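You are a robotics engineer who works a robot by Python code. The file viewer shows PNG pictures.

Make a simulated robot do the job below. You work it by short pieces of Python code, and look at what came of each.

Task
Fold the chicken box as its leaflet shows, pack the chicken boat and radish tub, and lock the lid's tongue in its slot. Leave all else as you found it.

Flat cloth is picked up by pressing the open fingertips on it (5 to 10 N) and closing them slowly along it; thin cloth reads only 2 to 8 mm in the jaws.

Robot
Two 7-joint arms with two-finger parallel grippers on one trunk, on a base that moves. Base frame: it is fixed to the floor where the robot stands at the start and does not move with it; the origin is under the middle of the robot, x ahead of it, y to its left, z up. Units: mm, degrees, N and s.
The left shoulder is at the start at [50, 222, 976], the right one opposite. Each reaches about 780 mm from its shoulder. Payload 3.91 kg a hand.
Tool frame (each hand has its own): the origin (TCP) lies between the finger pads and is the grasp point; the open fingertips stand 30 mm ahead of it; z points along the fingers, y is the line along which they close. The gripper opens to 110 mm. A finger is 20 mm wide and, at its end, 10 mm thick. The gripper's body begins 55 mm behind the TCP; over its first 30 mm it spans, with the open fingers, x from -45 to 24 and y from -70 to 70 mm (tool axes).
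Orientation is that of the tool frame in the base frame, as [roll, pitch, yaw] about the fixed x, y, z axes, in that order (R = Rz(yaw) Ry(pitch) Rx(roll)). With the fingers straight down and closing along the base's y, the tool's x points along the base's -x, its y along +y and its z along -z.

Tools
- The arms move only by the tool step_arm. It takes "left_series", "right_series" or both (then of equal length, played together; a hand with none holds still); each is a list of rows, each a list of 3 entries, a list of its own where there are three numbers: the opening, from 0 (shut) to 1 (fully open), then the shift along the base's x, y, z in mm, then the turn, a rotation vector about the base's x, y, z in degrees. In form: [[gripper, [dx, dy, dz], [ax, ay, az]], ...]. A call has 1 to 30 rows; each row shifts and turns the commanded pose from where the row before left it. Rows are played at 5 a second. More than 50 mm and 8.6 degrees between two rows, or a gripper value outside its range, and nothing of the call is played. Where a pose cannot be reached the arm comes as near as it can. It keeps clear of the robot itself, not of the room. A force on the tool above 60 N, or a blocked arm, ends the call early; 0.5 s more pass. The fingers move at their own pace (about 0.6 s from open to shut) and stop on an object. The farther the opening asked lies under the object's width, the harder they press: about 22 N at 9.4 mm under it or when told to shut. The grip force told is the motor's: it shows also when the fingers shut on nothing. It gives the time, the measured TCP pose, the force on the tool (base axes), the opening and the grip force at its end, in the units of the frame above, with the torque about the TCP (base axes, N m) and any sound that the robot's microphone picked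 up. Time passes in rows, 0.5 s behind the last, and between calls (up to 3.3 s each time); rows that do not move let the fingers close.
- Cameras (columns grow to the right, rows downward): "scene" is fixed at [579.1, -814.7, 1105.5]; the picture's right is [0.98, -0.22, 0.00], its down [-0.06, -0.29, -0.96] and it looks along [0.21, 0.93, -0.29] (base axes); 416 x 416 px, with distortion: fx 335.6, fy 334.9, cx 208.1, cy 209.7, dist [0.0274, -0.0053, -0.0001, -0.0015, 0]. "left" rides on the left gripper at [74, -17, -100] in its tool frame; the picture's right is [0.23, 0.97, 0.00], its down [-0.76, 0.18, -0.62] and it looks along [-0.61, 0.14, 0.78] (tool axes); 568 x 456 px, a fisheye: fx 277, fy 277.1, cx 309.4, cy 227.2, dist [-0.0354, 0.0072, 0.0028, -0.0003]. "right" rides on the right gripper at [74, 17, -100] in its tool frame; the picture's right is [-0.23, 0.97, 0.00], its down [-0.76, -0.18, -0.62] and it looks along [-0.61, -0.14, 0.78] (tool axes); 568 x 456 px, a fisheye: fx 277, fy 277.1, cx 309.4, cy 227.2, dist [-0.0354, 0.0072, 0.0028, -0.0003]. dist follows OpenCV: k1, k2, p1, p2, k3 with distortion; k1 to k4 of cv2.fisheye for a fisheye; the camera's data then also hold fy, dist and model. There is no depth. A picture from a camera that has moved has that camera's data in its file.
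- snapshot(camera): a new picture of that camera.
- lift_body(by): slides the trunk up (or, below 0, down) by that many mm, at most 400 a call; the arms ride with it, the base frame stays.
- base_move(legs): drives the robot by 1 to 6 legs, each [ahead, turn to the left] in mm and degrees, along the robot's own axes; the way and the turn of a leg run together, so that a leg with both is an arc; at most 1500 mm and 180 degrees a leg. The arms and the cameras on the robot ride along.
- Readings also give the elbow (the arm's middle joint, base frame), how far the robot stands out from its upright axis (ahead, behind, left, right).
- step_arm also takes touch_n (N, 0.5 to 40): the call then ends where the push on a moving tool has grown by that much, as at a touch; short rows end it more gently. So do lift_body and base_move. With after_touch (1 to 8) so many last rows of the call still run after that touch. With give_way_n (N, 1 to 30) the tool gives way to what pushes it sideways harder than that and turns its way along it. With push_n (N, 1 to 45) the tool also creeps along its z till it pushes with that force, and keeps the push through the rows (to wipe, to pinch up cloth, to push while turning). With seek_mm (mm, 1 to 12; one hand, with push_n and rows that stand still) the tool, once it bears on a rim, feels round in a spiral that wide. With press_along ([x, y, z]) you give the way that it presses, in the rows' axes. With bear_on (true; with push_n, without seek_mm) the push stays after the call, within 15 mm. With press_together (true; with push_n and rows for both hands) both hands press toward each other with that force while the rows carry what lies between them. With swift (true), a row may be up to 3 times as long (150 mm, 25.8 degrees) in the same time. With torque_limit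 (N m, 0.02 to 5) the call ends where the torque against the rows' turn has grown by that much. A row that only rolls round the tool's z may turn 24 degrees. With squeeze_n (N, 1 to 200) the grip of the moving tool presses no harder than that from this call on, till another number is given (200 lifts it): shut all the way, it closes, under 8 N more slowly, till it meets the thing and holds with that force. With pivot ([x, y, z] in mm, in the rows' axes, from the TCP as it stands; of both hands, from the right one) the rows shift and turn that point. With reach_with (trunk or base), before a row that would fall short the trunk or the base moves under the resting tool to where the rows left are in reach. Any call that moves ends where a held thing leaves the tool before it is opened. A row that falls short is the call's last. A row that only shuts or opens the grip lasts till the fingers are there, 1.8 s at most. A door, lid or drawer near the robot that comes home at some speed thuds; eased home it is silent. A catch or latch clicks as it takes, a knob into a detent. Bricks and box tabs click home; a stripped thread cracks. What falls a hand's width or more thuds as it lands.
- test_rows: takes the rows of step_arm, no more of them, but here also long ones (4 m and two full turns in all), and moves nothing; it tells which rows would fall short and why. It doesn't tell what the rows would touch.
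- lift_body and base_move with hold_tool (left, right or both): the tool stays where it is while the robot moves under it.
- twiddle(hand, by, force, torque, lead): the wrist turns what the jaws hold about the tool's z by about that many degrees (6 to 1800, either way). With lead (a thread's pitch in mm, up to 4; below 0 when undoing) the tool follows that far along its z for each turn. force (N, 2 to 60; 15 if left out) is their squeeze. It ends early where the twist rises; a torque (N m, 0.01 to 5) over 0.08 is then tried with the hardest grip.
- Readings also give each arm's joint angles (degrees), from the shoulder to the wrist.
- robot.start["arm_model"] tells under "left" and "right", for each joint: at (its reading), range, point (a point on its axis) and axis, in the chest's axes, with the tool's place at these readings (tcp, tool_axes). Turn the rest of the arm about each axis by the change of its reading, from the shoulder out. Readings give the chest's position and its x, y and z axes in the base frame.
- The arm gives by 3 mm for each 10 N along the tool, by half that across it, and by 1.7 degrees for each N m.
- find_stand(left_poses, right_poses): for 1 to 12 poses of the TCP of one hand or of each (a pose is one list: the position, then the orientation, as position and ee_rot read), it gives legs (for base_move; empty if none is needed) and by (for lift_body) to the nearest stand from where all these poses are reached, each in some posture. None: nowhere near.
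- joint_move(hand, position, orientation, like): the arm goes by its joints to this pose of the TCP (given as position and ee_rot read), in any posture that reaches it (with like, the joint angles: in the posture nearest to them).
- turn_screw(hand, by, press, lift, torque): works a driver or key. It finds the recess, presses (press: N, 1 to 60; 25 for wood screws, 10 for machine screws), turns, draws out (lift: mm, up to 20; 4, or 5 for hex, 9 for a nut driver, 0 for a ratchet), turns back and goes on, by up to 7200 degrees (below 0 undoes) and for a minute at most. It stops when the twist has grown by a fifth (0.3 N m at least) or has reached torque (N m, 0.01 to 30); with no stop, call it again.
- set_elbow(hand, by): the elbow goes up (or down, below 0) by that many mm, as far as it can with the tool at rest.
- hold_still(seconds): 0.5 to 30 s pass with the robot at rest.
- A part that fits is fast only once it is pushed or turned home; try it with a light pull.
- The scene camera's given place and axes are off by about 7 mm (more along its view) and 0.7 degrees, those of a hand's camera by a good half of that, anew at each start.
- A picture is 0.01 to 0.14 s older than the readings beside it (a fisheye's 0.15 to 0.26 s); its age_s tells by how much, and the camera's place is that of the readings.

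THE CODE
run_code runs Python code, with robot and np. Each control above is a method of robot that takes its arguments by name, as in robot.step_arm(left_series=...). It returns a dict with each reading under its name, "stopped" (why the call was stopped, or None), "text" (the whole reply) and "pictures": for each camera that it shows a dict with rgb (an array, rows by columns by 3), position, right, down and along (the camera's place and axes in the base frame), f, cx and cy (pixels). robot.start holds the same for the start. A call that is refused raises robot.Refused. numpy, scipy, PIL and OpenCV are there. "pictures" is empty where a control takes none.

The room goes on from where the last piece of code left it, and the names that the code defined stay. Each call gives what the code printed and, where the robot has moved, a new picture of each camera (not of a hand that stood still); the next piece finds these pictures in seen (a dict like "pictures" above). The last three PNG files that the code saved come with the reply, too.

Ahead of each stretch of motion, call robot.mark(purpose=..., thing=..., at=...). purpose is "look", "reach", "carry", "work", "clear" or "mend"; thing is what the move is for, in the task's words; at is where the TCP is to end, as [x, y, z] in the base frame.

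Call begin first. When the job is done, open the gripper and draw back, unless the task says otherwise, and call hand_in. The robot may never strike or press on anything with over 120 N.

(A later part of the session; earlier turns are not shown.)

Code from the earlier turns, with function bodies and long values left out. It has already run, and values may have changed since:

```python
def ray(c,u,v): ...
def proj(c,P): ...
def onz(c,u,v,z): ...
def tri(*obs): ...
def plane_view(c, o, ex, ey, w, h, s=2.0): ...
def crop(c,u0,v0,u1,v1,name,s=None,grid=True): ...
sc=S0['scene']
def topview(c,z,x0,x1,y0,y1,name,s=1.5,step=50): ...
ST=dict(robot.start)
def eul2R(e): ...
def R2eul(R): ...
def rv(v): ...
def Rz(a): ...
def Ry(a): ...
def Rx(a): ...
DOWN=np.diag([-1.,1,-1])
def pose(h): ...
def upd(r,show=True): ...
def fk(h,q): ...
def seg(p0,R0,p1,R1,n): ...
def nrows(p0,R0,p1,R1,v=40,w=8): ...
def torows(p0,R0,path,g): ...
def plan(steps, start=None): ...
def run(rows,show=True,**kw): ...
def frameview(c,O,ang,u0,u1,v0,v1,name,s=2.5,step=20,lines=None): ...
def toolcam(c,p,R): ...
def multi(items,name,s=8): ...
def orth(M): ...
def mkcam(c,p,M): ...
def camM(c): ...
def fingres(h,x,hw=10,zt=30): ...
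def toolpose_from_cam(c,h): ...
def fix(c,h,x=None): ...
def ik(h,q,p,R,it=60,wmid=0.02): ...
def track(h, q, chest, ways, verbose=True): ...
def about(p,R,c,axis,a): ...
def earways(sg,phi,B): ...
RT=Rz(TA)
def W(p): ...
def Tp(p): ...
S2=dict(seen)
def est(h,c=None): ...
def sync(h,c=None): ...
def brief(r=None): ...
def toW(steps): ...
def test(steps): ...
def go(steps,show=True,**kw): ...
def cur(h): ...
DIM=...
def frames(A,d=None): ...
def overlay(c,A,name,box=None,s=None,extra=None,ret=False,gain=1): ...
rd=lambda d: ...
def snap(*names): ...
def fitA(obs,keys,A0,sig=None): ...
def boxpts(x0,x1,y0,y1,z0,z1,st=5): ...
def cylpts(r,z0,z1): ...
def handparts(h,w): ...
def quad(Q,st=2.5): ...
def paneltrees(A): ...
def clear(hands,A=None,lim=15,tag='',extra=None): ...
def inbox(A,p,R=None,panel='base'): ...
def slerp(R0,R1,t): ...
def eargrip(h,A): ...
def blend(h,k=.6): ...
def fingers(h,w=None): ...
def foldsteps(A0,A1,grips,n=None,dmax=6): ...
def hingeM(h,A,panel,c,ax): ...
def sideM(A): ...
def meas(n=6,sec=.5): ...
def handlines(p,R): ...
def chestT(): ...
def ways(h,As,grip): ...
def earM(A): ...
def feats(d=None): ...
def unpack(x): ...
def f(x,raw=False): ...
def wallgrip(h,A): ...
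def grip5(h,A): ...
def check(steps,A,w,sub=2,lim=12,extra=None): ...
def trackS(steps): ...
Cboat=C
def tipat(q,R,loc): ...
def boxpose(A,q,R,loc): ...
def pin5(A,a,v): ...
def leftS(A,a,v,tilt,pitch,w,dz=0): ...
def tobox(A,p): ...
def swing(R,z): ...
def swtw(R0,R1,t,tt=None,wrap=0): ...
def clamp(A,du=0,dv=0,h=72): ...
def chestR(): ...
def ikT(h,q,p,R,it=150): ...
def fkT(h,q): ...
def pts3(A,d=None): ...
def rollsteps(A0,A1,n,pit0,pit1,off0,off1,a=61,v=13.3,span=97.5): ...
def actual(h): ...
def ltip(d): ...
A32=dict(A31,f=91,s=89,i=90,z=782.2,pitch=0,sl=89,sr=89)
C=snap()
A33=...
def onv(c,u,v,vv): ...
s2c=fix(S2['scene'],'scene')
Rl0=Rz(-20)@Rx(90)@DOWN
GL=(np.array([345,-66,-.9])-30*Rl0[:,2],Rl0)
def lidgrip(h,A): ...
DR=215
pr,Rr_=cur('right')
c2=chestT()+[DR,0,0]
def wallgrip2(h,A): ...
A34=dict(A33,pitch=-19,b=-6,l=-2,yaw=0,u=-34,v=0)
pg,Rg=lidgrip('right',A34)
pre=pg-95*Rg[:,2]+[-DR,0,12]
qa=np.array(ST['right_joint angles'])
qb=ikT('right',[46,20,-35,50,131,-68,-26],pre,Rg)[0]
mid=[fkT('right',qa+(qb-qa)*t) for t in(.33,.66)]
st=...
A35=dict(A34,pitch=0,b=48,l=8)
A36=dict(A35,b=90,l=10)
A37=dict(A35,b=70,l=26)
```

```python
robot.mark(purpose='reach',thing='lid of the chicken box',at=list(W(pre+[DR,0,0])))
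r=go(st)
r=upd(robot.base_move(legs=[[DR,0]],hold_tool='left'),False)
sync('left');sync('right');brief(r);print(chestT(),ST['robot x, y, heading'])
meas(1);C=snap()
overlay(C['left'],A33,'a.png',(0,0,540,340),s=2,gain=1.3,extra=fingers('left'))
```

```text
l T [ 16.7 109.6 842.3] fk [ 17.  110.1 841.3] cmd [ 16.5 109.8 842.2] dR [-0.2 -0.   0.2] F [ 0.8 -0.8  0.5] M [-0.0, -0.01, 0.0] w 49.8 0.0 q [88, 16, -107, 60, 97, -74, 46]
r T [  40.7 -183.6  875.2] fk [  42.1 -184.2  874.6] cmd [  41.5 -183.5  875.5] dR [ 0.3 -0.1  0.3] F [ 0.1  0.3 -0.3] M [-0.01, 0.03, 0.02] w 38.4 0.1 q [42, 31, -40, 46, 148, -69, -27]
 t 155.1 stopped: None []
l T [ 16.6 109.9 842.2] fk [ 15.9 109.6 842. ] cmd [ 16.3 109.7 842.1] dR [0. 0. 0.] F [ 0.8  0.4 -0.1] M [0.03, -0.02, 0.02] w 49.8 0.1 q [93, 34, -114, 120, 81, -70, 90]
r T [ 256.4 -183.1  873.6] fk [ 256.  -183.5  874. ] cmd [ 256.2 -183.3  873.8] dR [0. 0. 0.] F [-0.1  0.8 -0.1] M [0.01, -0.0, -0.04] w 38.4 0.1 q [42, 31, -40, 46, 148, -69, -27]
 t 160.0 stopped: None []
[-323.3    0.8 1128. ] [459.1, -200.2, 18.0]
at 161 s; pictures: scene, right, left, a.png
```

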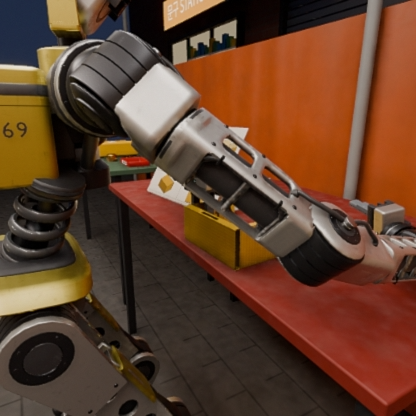

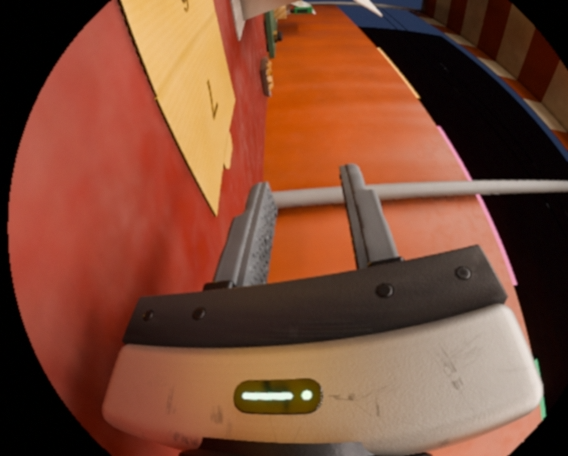

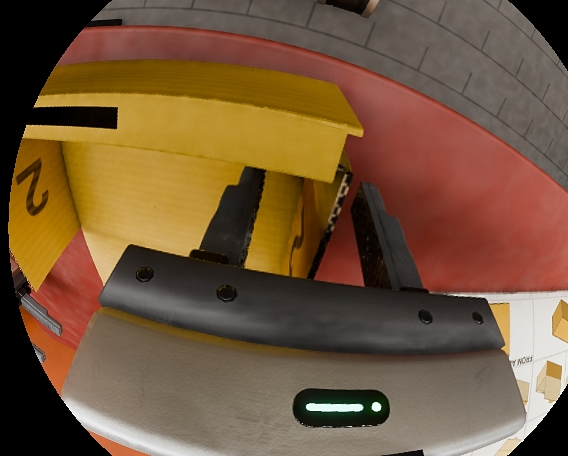

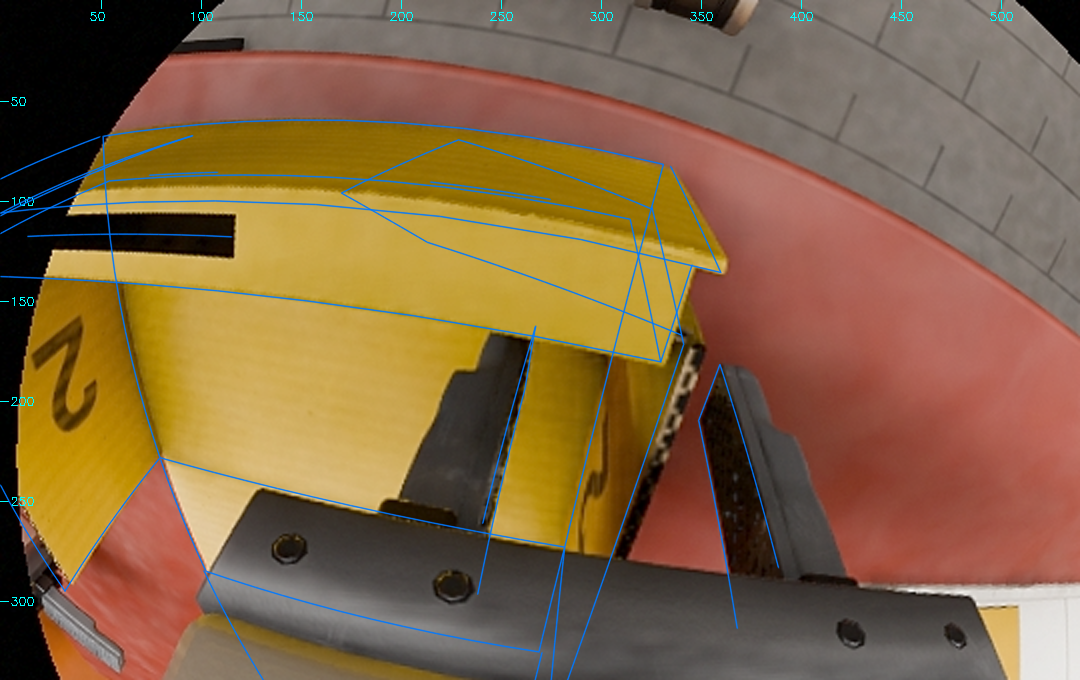

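```python
Cb2=C
crop(C['right'],215,0,345,110,'c.png')
print(tri((fix(sc,'scene'),254,179),(C['right'],268,77)),Tp(tri((fix(sc,'scene'),254,179),(C['right'],268,77))[0]))
print(onv(C['scene'],92,280,-100)-chestT()*[1,0,0],onv(C['scene'],70,233,100)-chestT()*[1,0,0],onv(C['scene'],158,400,-60)-chestT()*[1,0,0])
robot.mark(purpose='work',thing='chicken box',at=list(W(wallgrip2('left',A34)[0])))
A34['z']=783.2
r=go([dict(left=(*wallgrip2('left',A33),0),n=3)]+foldsteps(A33,A34,{'left':wallgrip2},n=6)+[dict(left=())])
C=snap()
overlay(C['right'],A34,'b.png',(150,0,480,300),extra=fingers('right'))
```

```text
(array([1116.9,  585.1,  796.4]), [2.7, 2.7]) [538.1 555.  796.4]
[  18.  -100.   832.9] [ 17.7 100.  848.8] [134.4 -60.  488. ]
l T [ -2.5 107.2 858. ] fk [ -2.7 106.1 858. ] cmd [ -2.5 106.3 857.5] dR [0.1 0.1 0. ] F [-0.2 -0.  -0.3] M [0.02, 0.09, 0.05] w 2.5 21.9 q [94, 33, -117, 136, 56, -76, 110]
r T [ 256.2 -183.   873.8] fk [ 255.8 -183.5  874.2] cmd [ 256.2 -183.3  873.8] dR [0. 0. 0.] F [ 0.2 -0.1  0.2] M [-0.04, 0.02, 0.03] w 38.4 0.1 q [42, 31, -40, 46, 148, -69, -27]
 t 162.7 stopped: None []
at 163 s; pictures: scene, left, c.png, b.png
```

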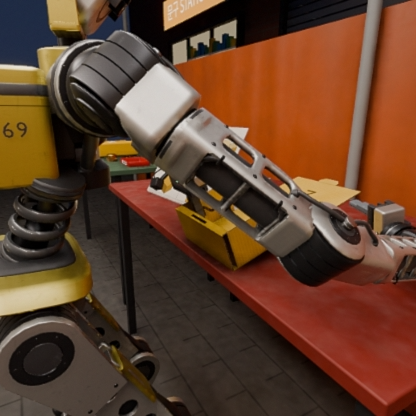

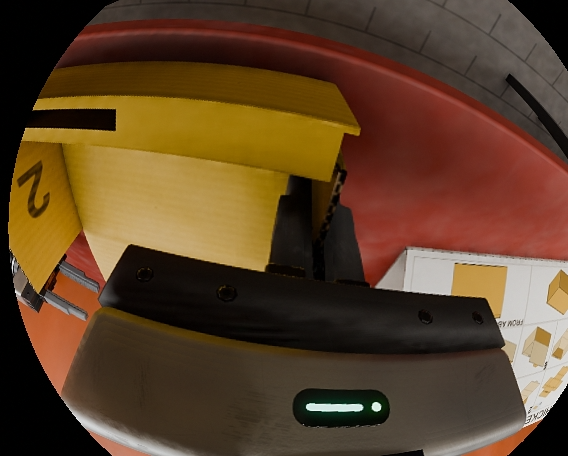

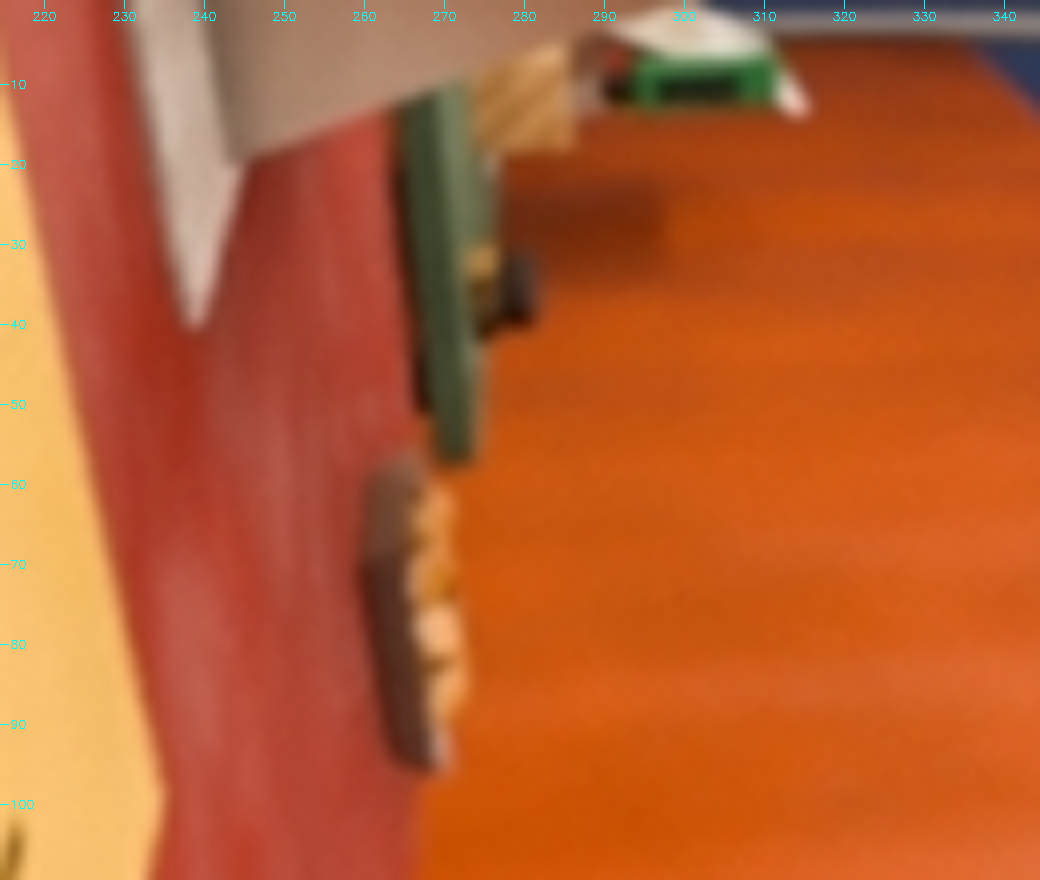

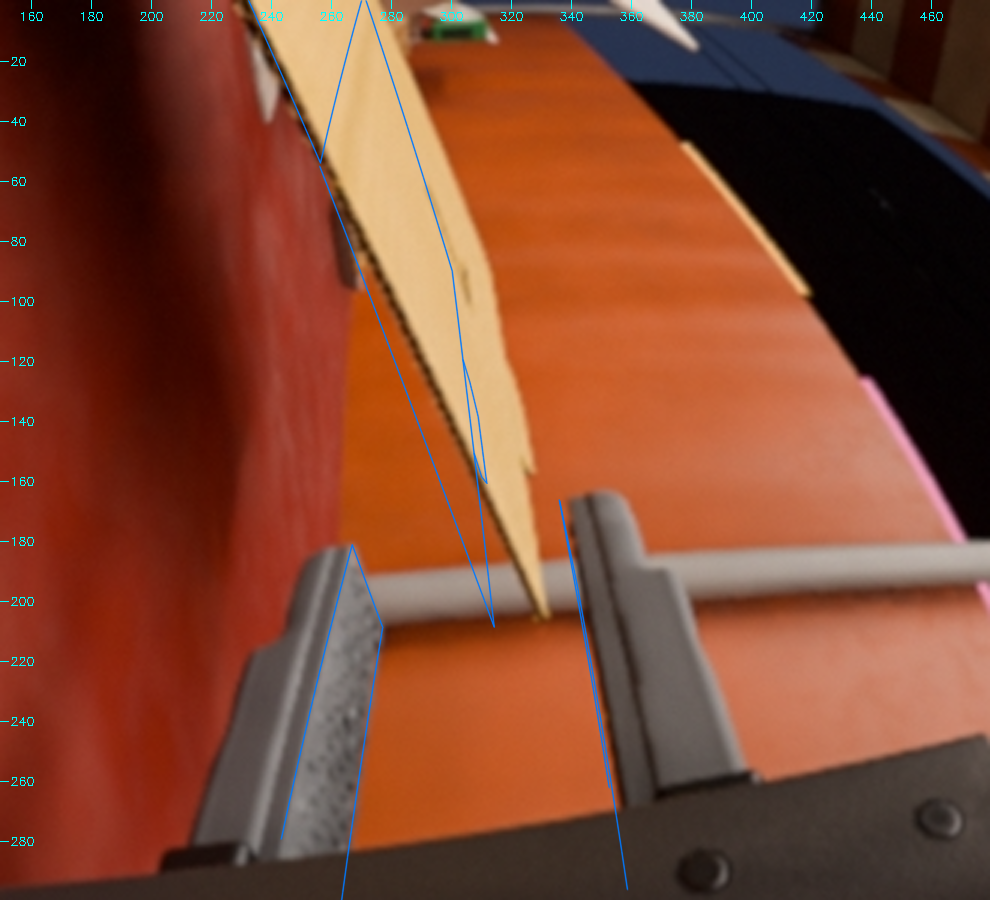

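```python
crop(C['scene'],280,165,370,215,'a.png')
A34f=fitA([(C['right'],dict(lidR=(333,206),lidL=(313,87.5),l0R=(258,54),t0R=(324.5,150)))],['u','v','yaw','b','l'],dict(A34,b=-5,l=0),dict(u=1.5,v=1.5,yaw=.5))
pg,Rg=lidgrip('right',A34f);print(pg)
robot.mark(purpose='reach',thing='lid of the chicken box',at=list(W(pg)))
r=go([dict(right=(pg-55*Rg[:,2],Rg,.25),v=25),dict(right=(pg,Rg),v=20),dict(right=())]);blend('right',.5)
C=snap()
overlay(C['right'],A34f,'b.png',(150,0,480,300),extra=fingers('right'))
```

```text
{'u': -33.9, 'v': -0.4, 'yaw': -0.4, 'z': 783.2, 'pitch': -19.0, 'roll': 0.0, 'sl': 90.2, 'sr': 88.7, 'el': 80.0, 'er': 80.0, 'f': 91.4, 's': 90.0, 'i': 88.6, 'b': -5.1, 'l': 3.5, 't': 0.0}
res [[1.2, 0.2], [-0.7, 0.3], [0.0, 0.1], [-0.6, -2.0]]
[285.2 -96.9 881.5]
l T [ -2.4 107.1 857.9] fk [ -2.2 106.3 857.3] cmd [ -2.5 106.3 857.5] dR [-0.   0.2  0. ] F [ 0.5 -0.9  0.3] M [-0.03, 0.06, 0.01] w 2.5 22.0 q [95, 33, -118, 136, 56, -75, 110]
r T [284.8 -97.1 882.6] fk [285.8 -97.1 881.6] cmd [285.2 -96.9 881.5] dR [-0.   0.3  0.2] F [-0.6 -0.  -0.6] M [0.04, 0.02, -0.04] w 27.6 0.1 q [45, 17, -34, 40, 137, -66, -32]
 t 164.2 stopped: None []
at 164 s; pictures: scene, right, a.png, b.png
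```

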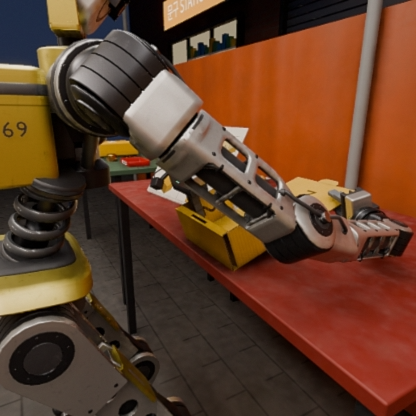

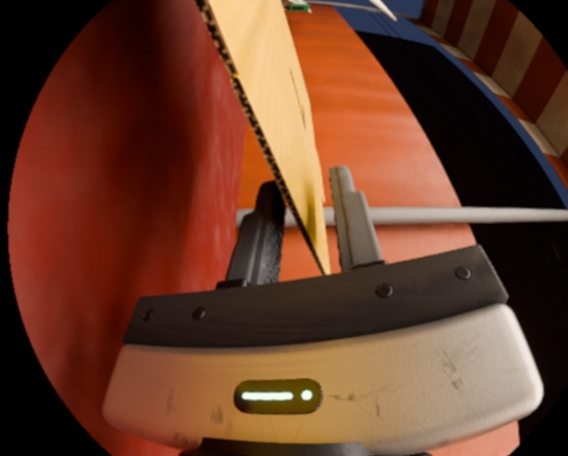

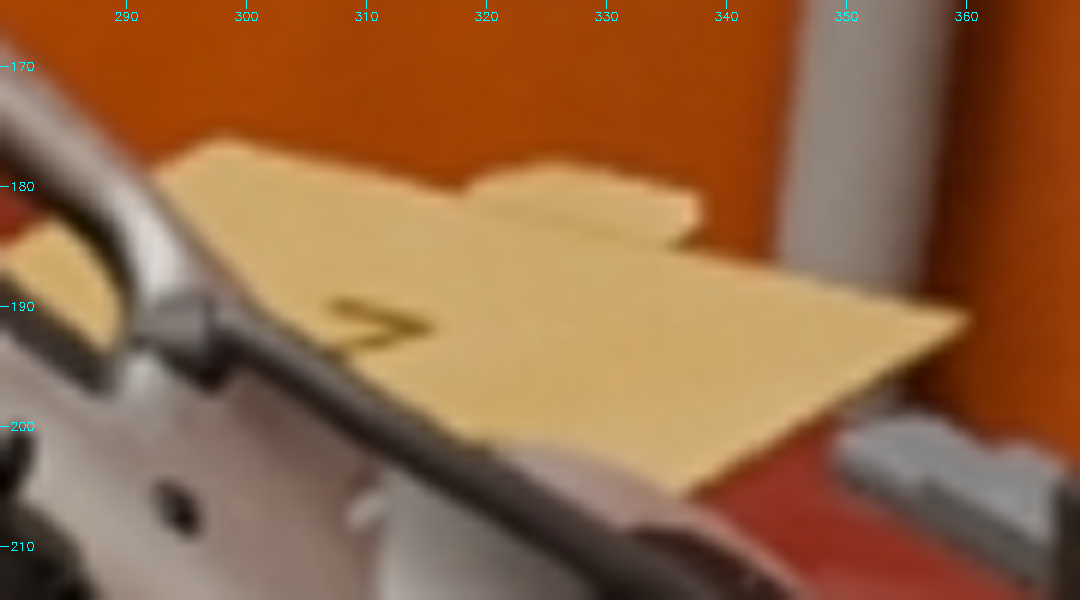

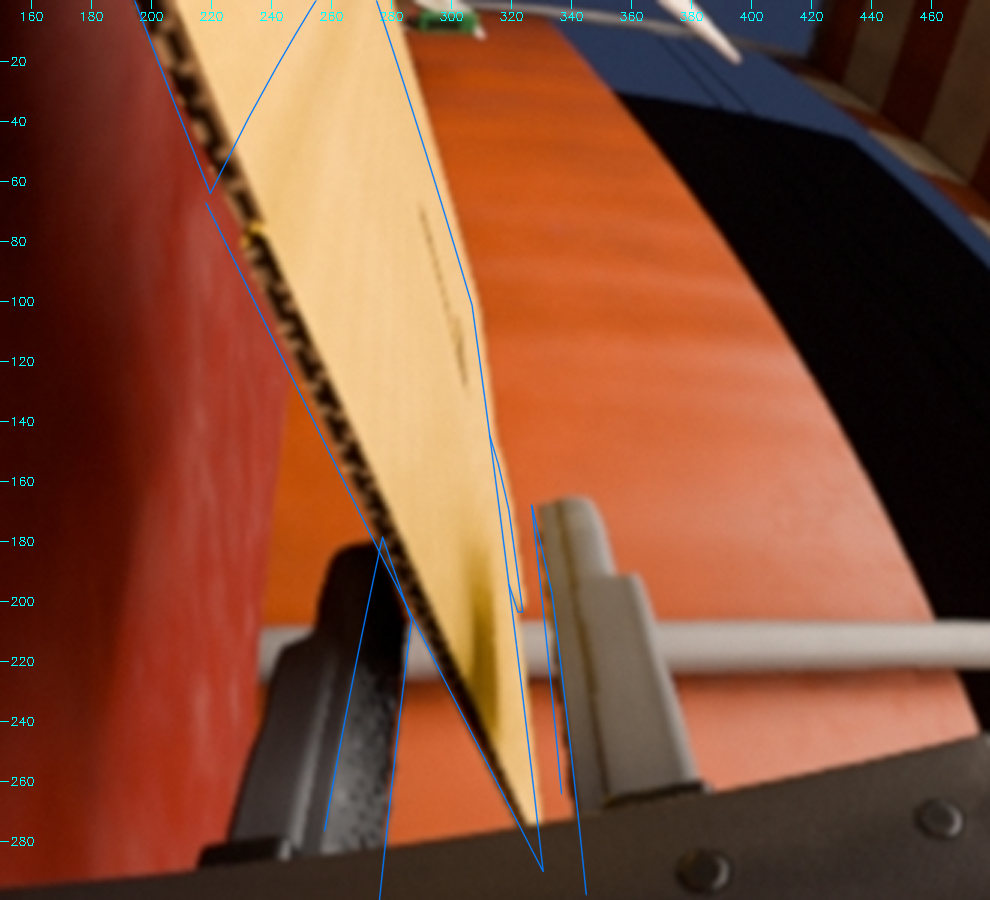

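```python
A34g=fitA([(C['right'],{'l0R':(238,75.5),'lidL':(309,99),'l0R-lidR':(326,274),'b0R-bTR':(207,0),'t0R':(322,194)}),(C['scene'],dict(lidR=(360.5,190.7),lidL=(298,176)))],['u','v','yaw','b','l','roll'],dict(A34f,b=-3,l=0),dict(u=1.5,v=1.5,yaw=.7,roll=.7))
print(lidgrip('right',A34g)[0],cur('right')[0])
overlay(C['right'],A34g,'b.png',(150,0,480,300),extra=fingers('right'))
```

```text
{'u': -31.1, 'v': -2.6, 'yaw': 0.3, 'z': 783.2, 'pitch': -19.0, 'roll': 0.2, 'sl': 90.2, 'sr': 88.7, 'el': 80.0, 'er': 80.0, 'f': 91.4, 's': 90.0, 'i': 88.6, 'b': -2.0, 'l': -0.4, 't': 0.0}
res [[-0.1, -0.1], [0.2, 1.7], [0.3], [0.1], [-0.4, -0.1], [0.1, 0.1], [-0.7, -0.1]]
[288.3 -95.3 884.6] [285.2 -97.  881.9]
at 164 s; pictures: b.png
```

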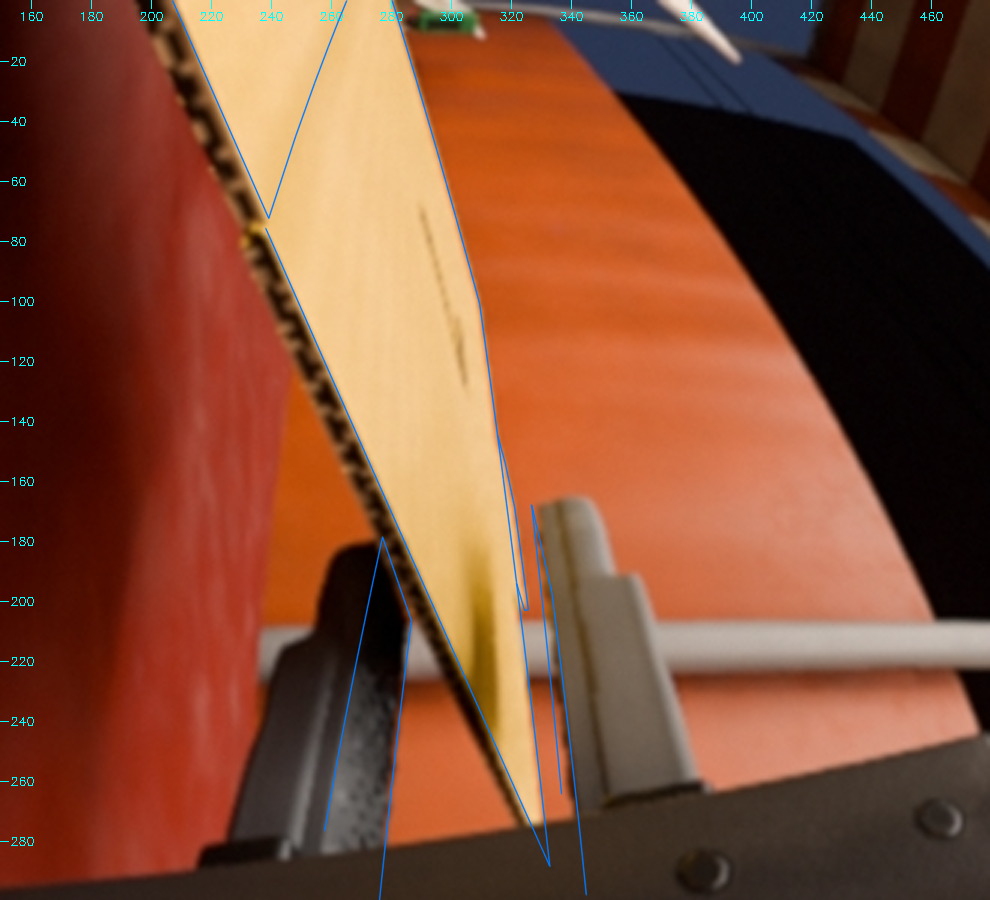

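```python
DIM.update(D=160.2,Hb=90.5)
A34h=dict(A34,b=-2,l=-.4)
pg,Rg=lidgrip('right',dict(A34g,u=-32.5));Rb,t=frames(A34h)['l'];GLp=Rb.T@(pg-t);print(GLp,GL[0]);GL=(np.array([GLp[0],GLp[1],-.9]),GL[1])
A35=dict(A34h,pitch=0,b=48,l=10,z=782.4);A36=dict(A35,b=90.5,l=11);A37=dict(A35,b=70,l=26)
gb={'left':wallgrip2,'right':lidgrip}
robot.mark(purpose='work',thing='back wall of the chicken box',at=list(W(lidgrip('right',A36)[0])))
st=[dict(right=lidgrip('right',A34h)),dict(right=(None,None,0),n=3)]+foldsteps(A34h,A35,gb,dmax=6)+foldsteps(A35,A36,gb,dmax=6)+[dict(left=())]
test(st)
r=go(st);C=snap()
overlay(C['left'],A36,'a.png',(0,0,540,456),s=2,gain=1.3)
overlay(C['scene'],A36,'c.png',(140,120,400,300))
```

```text
[336.6 -95.3  -1.8] [334.7 -94.2  -0.9]
22 every row is in reach
l T [ 21.2 107.  843.4] fk [ 20.2 106.6 843.3] cmd [ 20.  106.3 842.4] dR [-0.2 -0.5 -0.1] F [0.1 0.4 1.1] M [0.09, -0.02, -0.04] w 2.5 22.2 q [94, 34, -114, 120, 81, -69, 87]
r T [108.2 -93.4 956.7] fk [108.9 -95.  957.8] cmd [109.2 -95.3 957.3] dR [ 0.1 -0.3 -0.4] F [ 0.7 -1.3 -0.2] M [-0.01, 0.07, -0.01] w 2.4 21.8 q [20, 23, -16, 84, 135, -79, -98]
 t 169.0 stopped: None []
at 169 s; pictures: scene, right, left, a.png, c.png
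```

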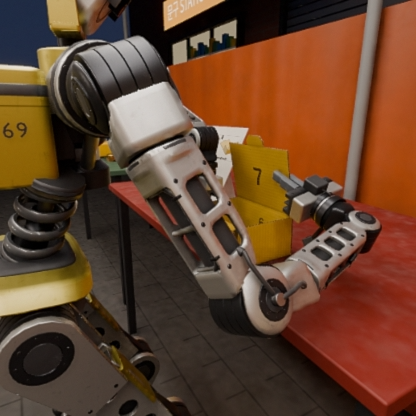

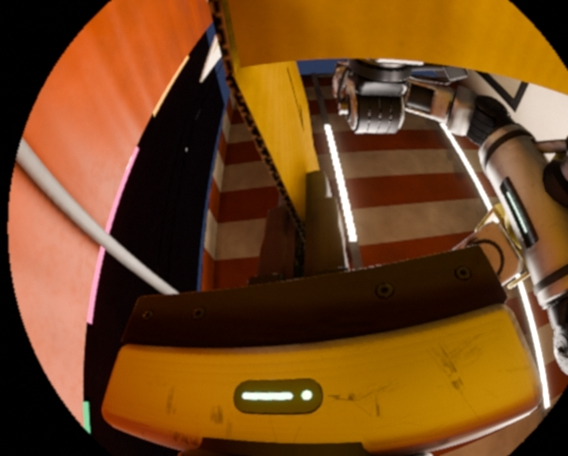

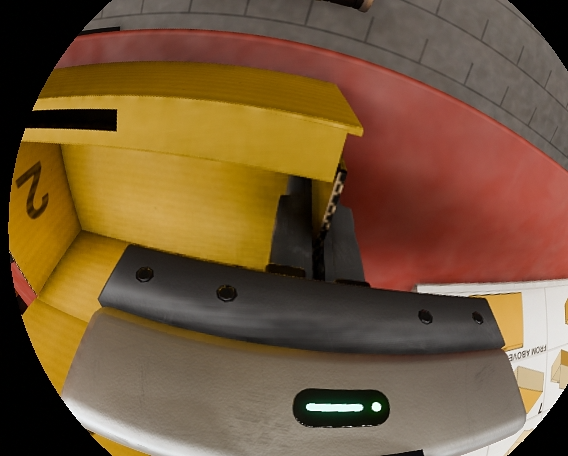

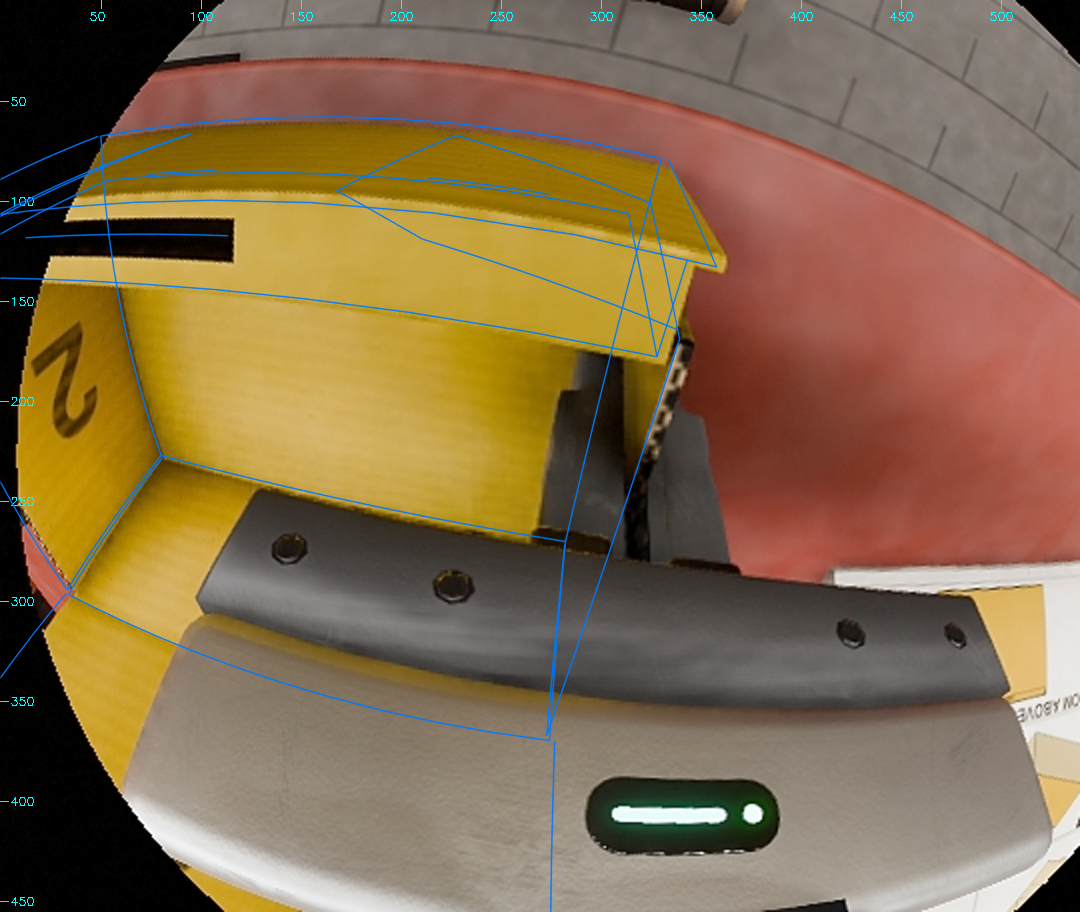

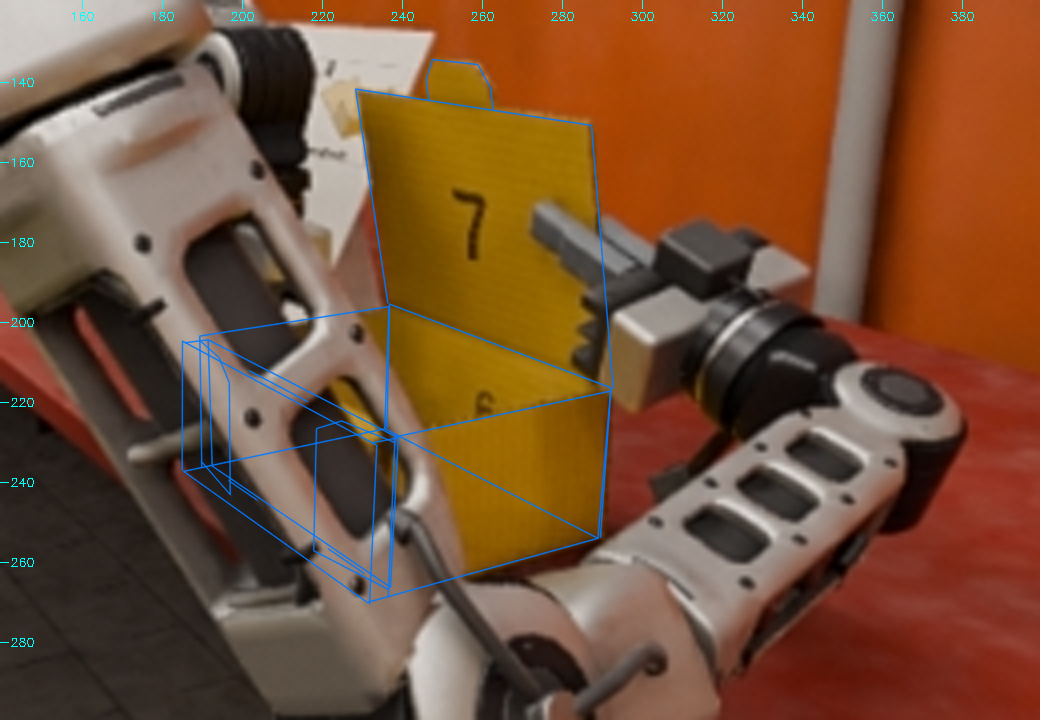

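```python
uL=DIM['D']+DIM['Hb']+DIM['Ll']
def tongue_pose(A,du,dz,sx=1):
    x=np.array([0,sx,0.]);z=np.array([-1.,0,0]);R=np.column_stack([x,np.cross(z,x),z])
    return inbox(A,[uL+du+30,0,dz],R,'l')
pl,Rl_=cur('left');pt,Rt=tongue_pose(A37,14,-30)
st=foldsteps(A36,A37,{'right':lidgrip},dmax=7)+[dict(left=(None,None,.2),n=1),dict(left=(pl+[0,0,75],None)),dict(left=(pl+[10,-35,200],slerp(Rl_,Rt,.5))),dict(left=tongue_pose(A37,42,-5)),dict(left=tongue_pose(A37,36,-30),v=25),dict(left=(pt,Rt,22.5/110),v=15),dict(left=())]
for s_ in st[3:]:s_['A']=A37
check(st[2:],A37,dict(left=2.5,right=2.5),2);trackS(st[2:]);test(st)
```

```text
0.0 l.f+-sl 2; l.f--sl 0; r.f--l 3; hands 135
0.1 l.f+-sl 2; l.f--sl 0; r.f+-l 0; r.f--l 2; hands 147
1.0 l.f+-sl 12; l.f--sl 10; r.f+-l 0; r.f--l 2; hands 147
1.1 l.f+-sl 12; l.f--sl 10; r.f+-l 0; r.f--l 2; hands 147
2.0 l.f--sl 10; r.f+-l 0; r.f--l 2; hands 147
2.1 r.f+-l 0; r.f--l 2; hands 148
3.0 r.f+-l 0; r.f--l 2; hands 159
3.1 r.f+-l 0; r.f--l 2; hands 170
4.0 r.f+-l 0; r.f--l 2; hands 126
4.1 r.f+-l 0; r.f--l 2; hands 105
5.0 r.f+-l 0; r.f--l 2; hands 102
5.1 r.f+-l 0; r.f--l 2; hands 100
6.0 l.f--t 9; r.f+-l 0; r.f--l 2; hands 91
6.1 l.f--t 9; r.f+-l 0; r.f--l 2; hands 83
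7.0 l.f--t 9; r.f+-l 0; r.f--l 2; hands 83
7.1 l.f--t 9; r.f+-l 0; r.f--l 2; hands 83
l 2 [102, 36, -107, 122, 93, -77, 84] err 0.0 margin 22 elbow [ -25.  382. 1173.]
l 3 [111, 29, -92, 115, 107, -91, 40] err 0.0 margin 24 elbow [ -22.  351. 1225.]
l 4 [109, 11, -88, 79, 102, -97, -21] err 0.0 margin 18 elbow [   6.  258. 1226.]
l 5 [108, 8, -88, 72, 100, -97, -26] err 0.0 margin 18 elbow [   9.  247. 1221.]
l 6 [106, 9, -89, 74, 99, -95, -25] err 0.0 margin 20 elbow [  12.  249. 1210.]
r 0 [26, 20, -17, 73, 135, -81, -95] err 0.0 margin 29 elbow [-131. -318.  884.]
23 every row is in reach
at 169 s; pictures: scene
```

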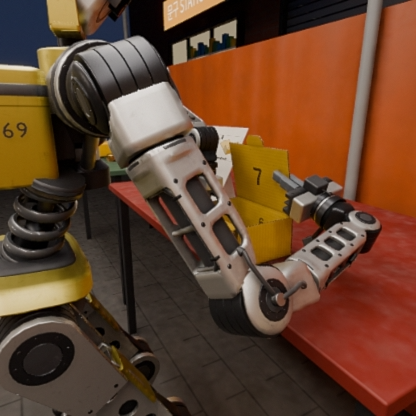

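```python
robot.mark(purpose='reach',thing="lid's tongue",at=list(W(pt)))
r=go(st);blend('left',.5);C=snap()
overlay(C['left'],A37,'a.png',(120,0,500,300),s=3,gain=1.3,extra=fingers('left'))
overlay(C['scene'],A37,'c.png',(160,90,360,290))
```

```text
l T [ 167.7    0.3 1063.5] fk [ 166.1    0.  1063.2] cmd [ 166.8   -0.  1062.6] dR [-0.4 -0.   0.1] F [ 0.3 -0.3 -0.3] M [-0.01, 0.0, 0.01] w 21.3 0.0 q [108, 9, -92, 74, 101, -93, -25]
r T [149.4 -93.8 953. ] fk [149.1 -94.2 953.5] cmd [149.1 -95.3 953. ] dR [0.4 0.1 0.2] F [ 0.8 -0.6  2.5] M [0.03, 0.19, 0.05] w 2.6 22.2 q [26, 20, -18, 73, 135, -81, -95]
 t 174.0 stopped: None []
at 174 s; pictures: scene, right, left, a.png, c.png
```

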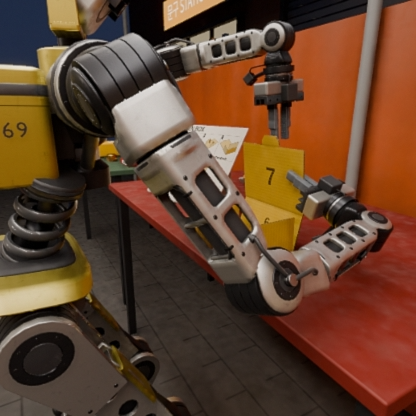

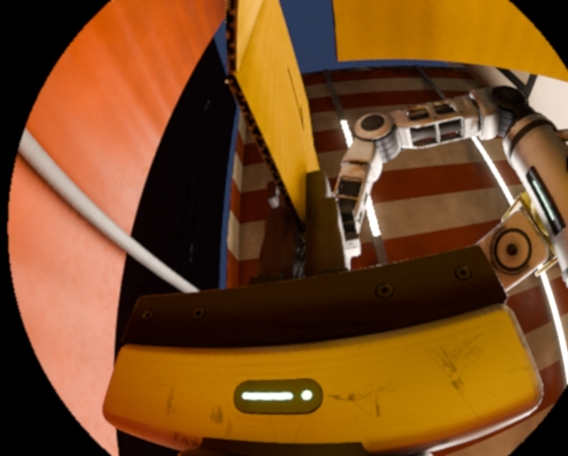

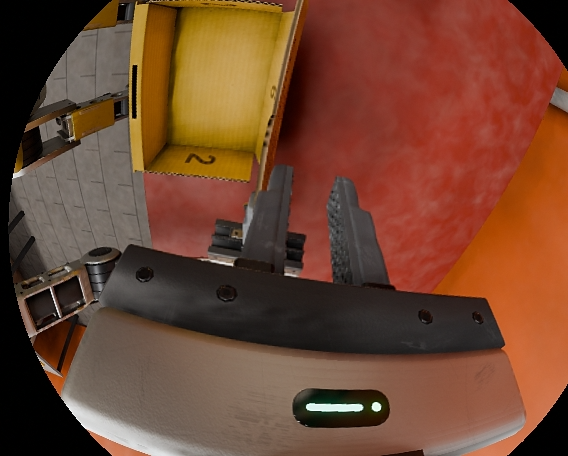

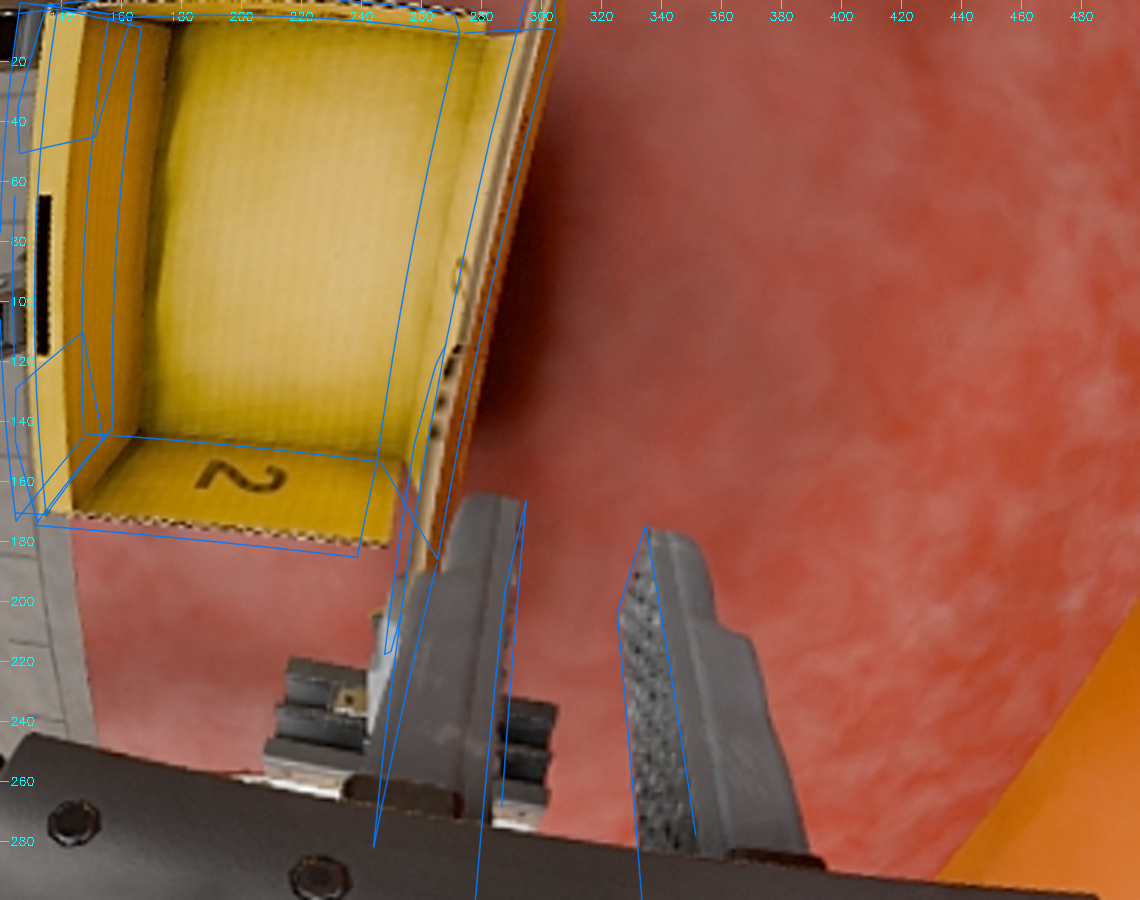

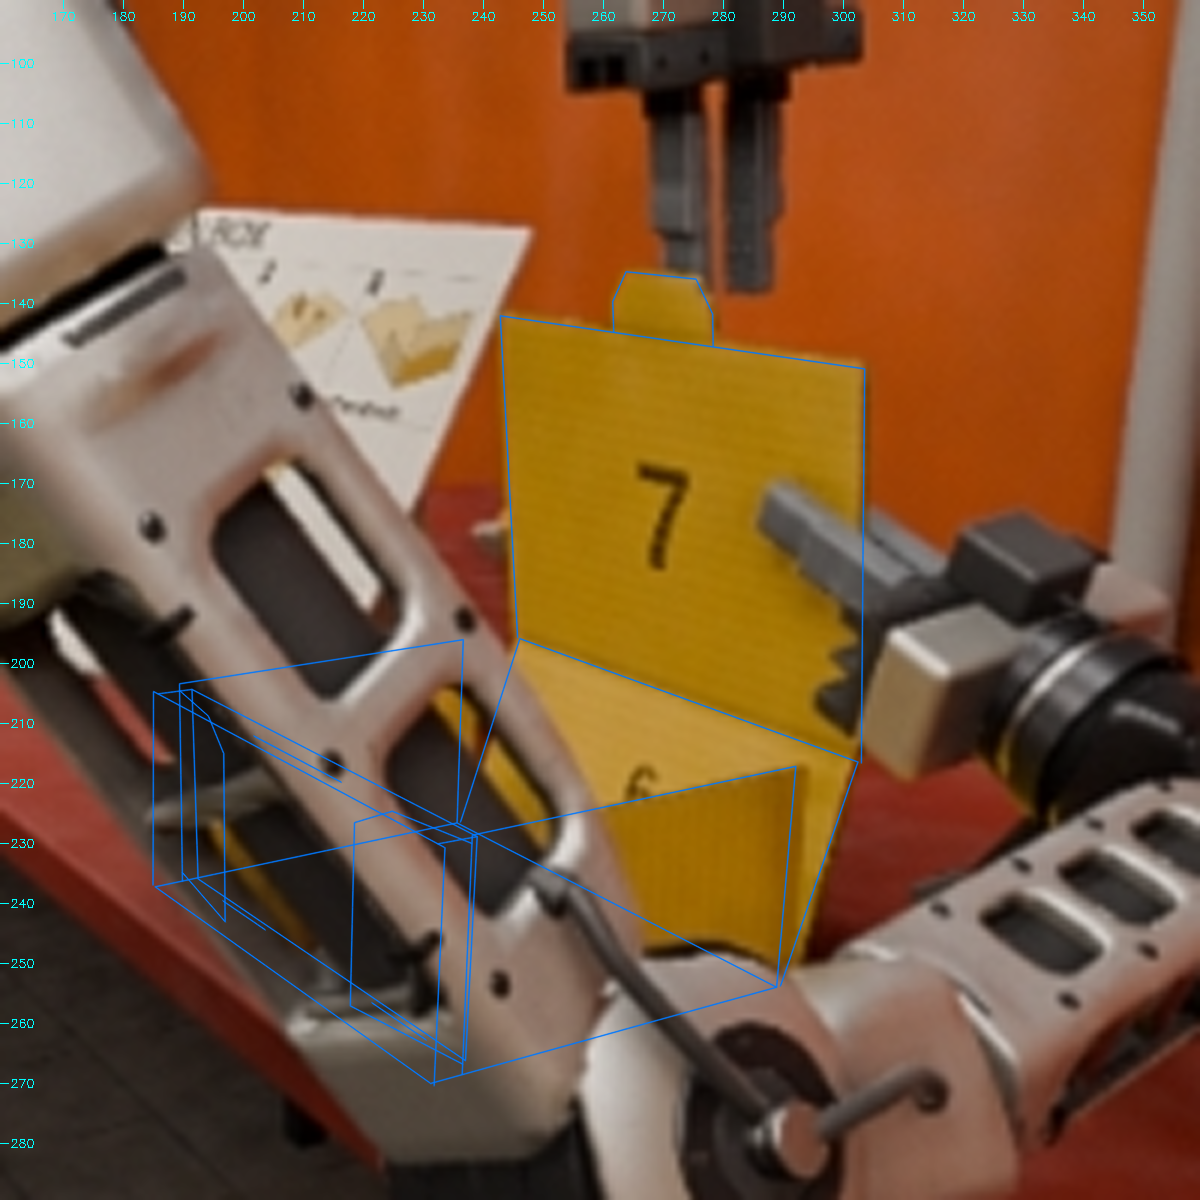

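```python
robot.mark(purpose='work',thing="lid's tongue",at=list(W(tongue_pose(A37,-26,6)[0])))
r=go([dict(left=tongue_pose(A37,15,-18),v=8),dict(left=tongue_pose(A37,11,-6),v=6),dict(left=tongue_pose(A37,4.5,3.5),v=5),dict(left=())])
C=snap();A38=dict(A37,u=-23,b=77,l=19,t=80)
overlay(C['left'],A38,'a.png',(220,60,400,290),gain=1.3,extra=fingers('left'))
overlay(C['scene'],A38,'c.png',(230,110,310,190))
```

```text
l T [ 133.6   -0.4 1051.7] fk [ 133.4   -0.3 1051. ] cmd [ 134.5    0.  1049.7] dR [ 0.1 -0.6  0.1] F [ 0.9 -0.1  3.2] M [-0.01, -0.01, 0.01] w 21.2 0.0 q [107, 12, -91, 84, 100, -92, -18]
r T [148.4 -94.4 953.5] fk [147.5 -93.8 954. ] cmd [149.1 -95.3 953. ] dR [ 0.3 -0.5  0.7] F [-2.3  0.9 -1.3] M [0.13, -0.06, 0.26] w 2.6 22.2 q [26, 20, -18, 73, 135, -81, -96]
 t 175.8 stopped: None []
at 176 s; pictures: scene, left, a.png, c.png
```

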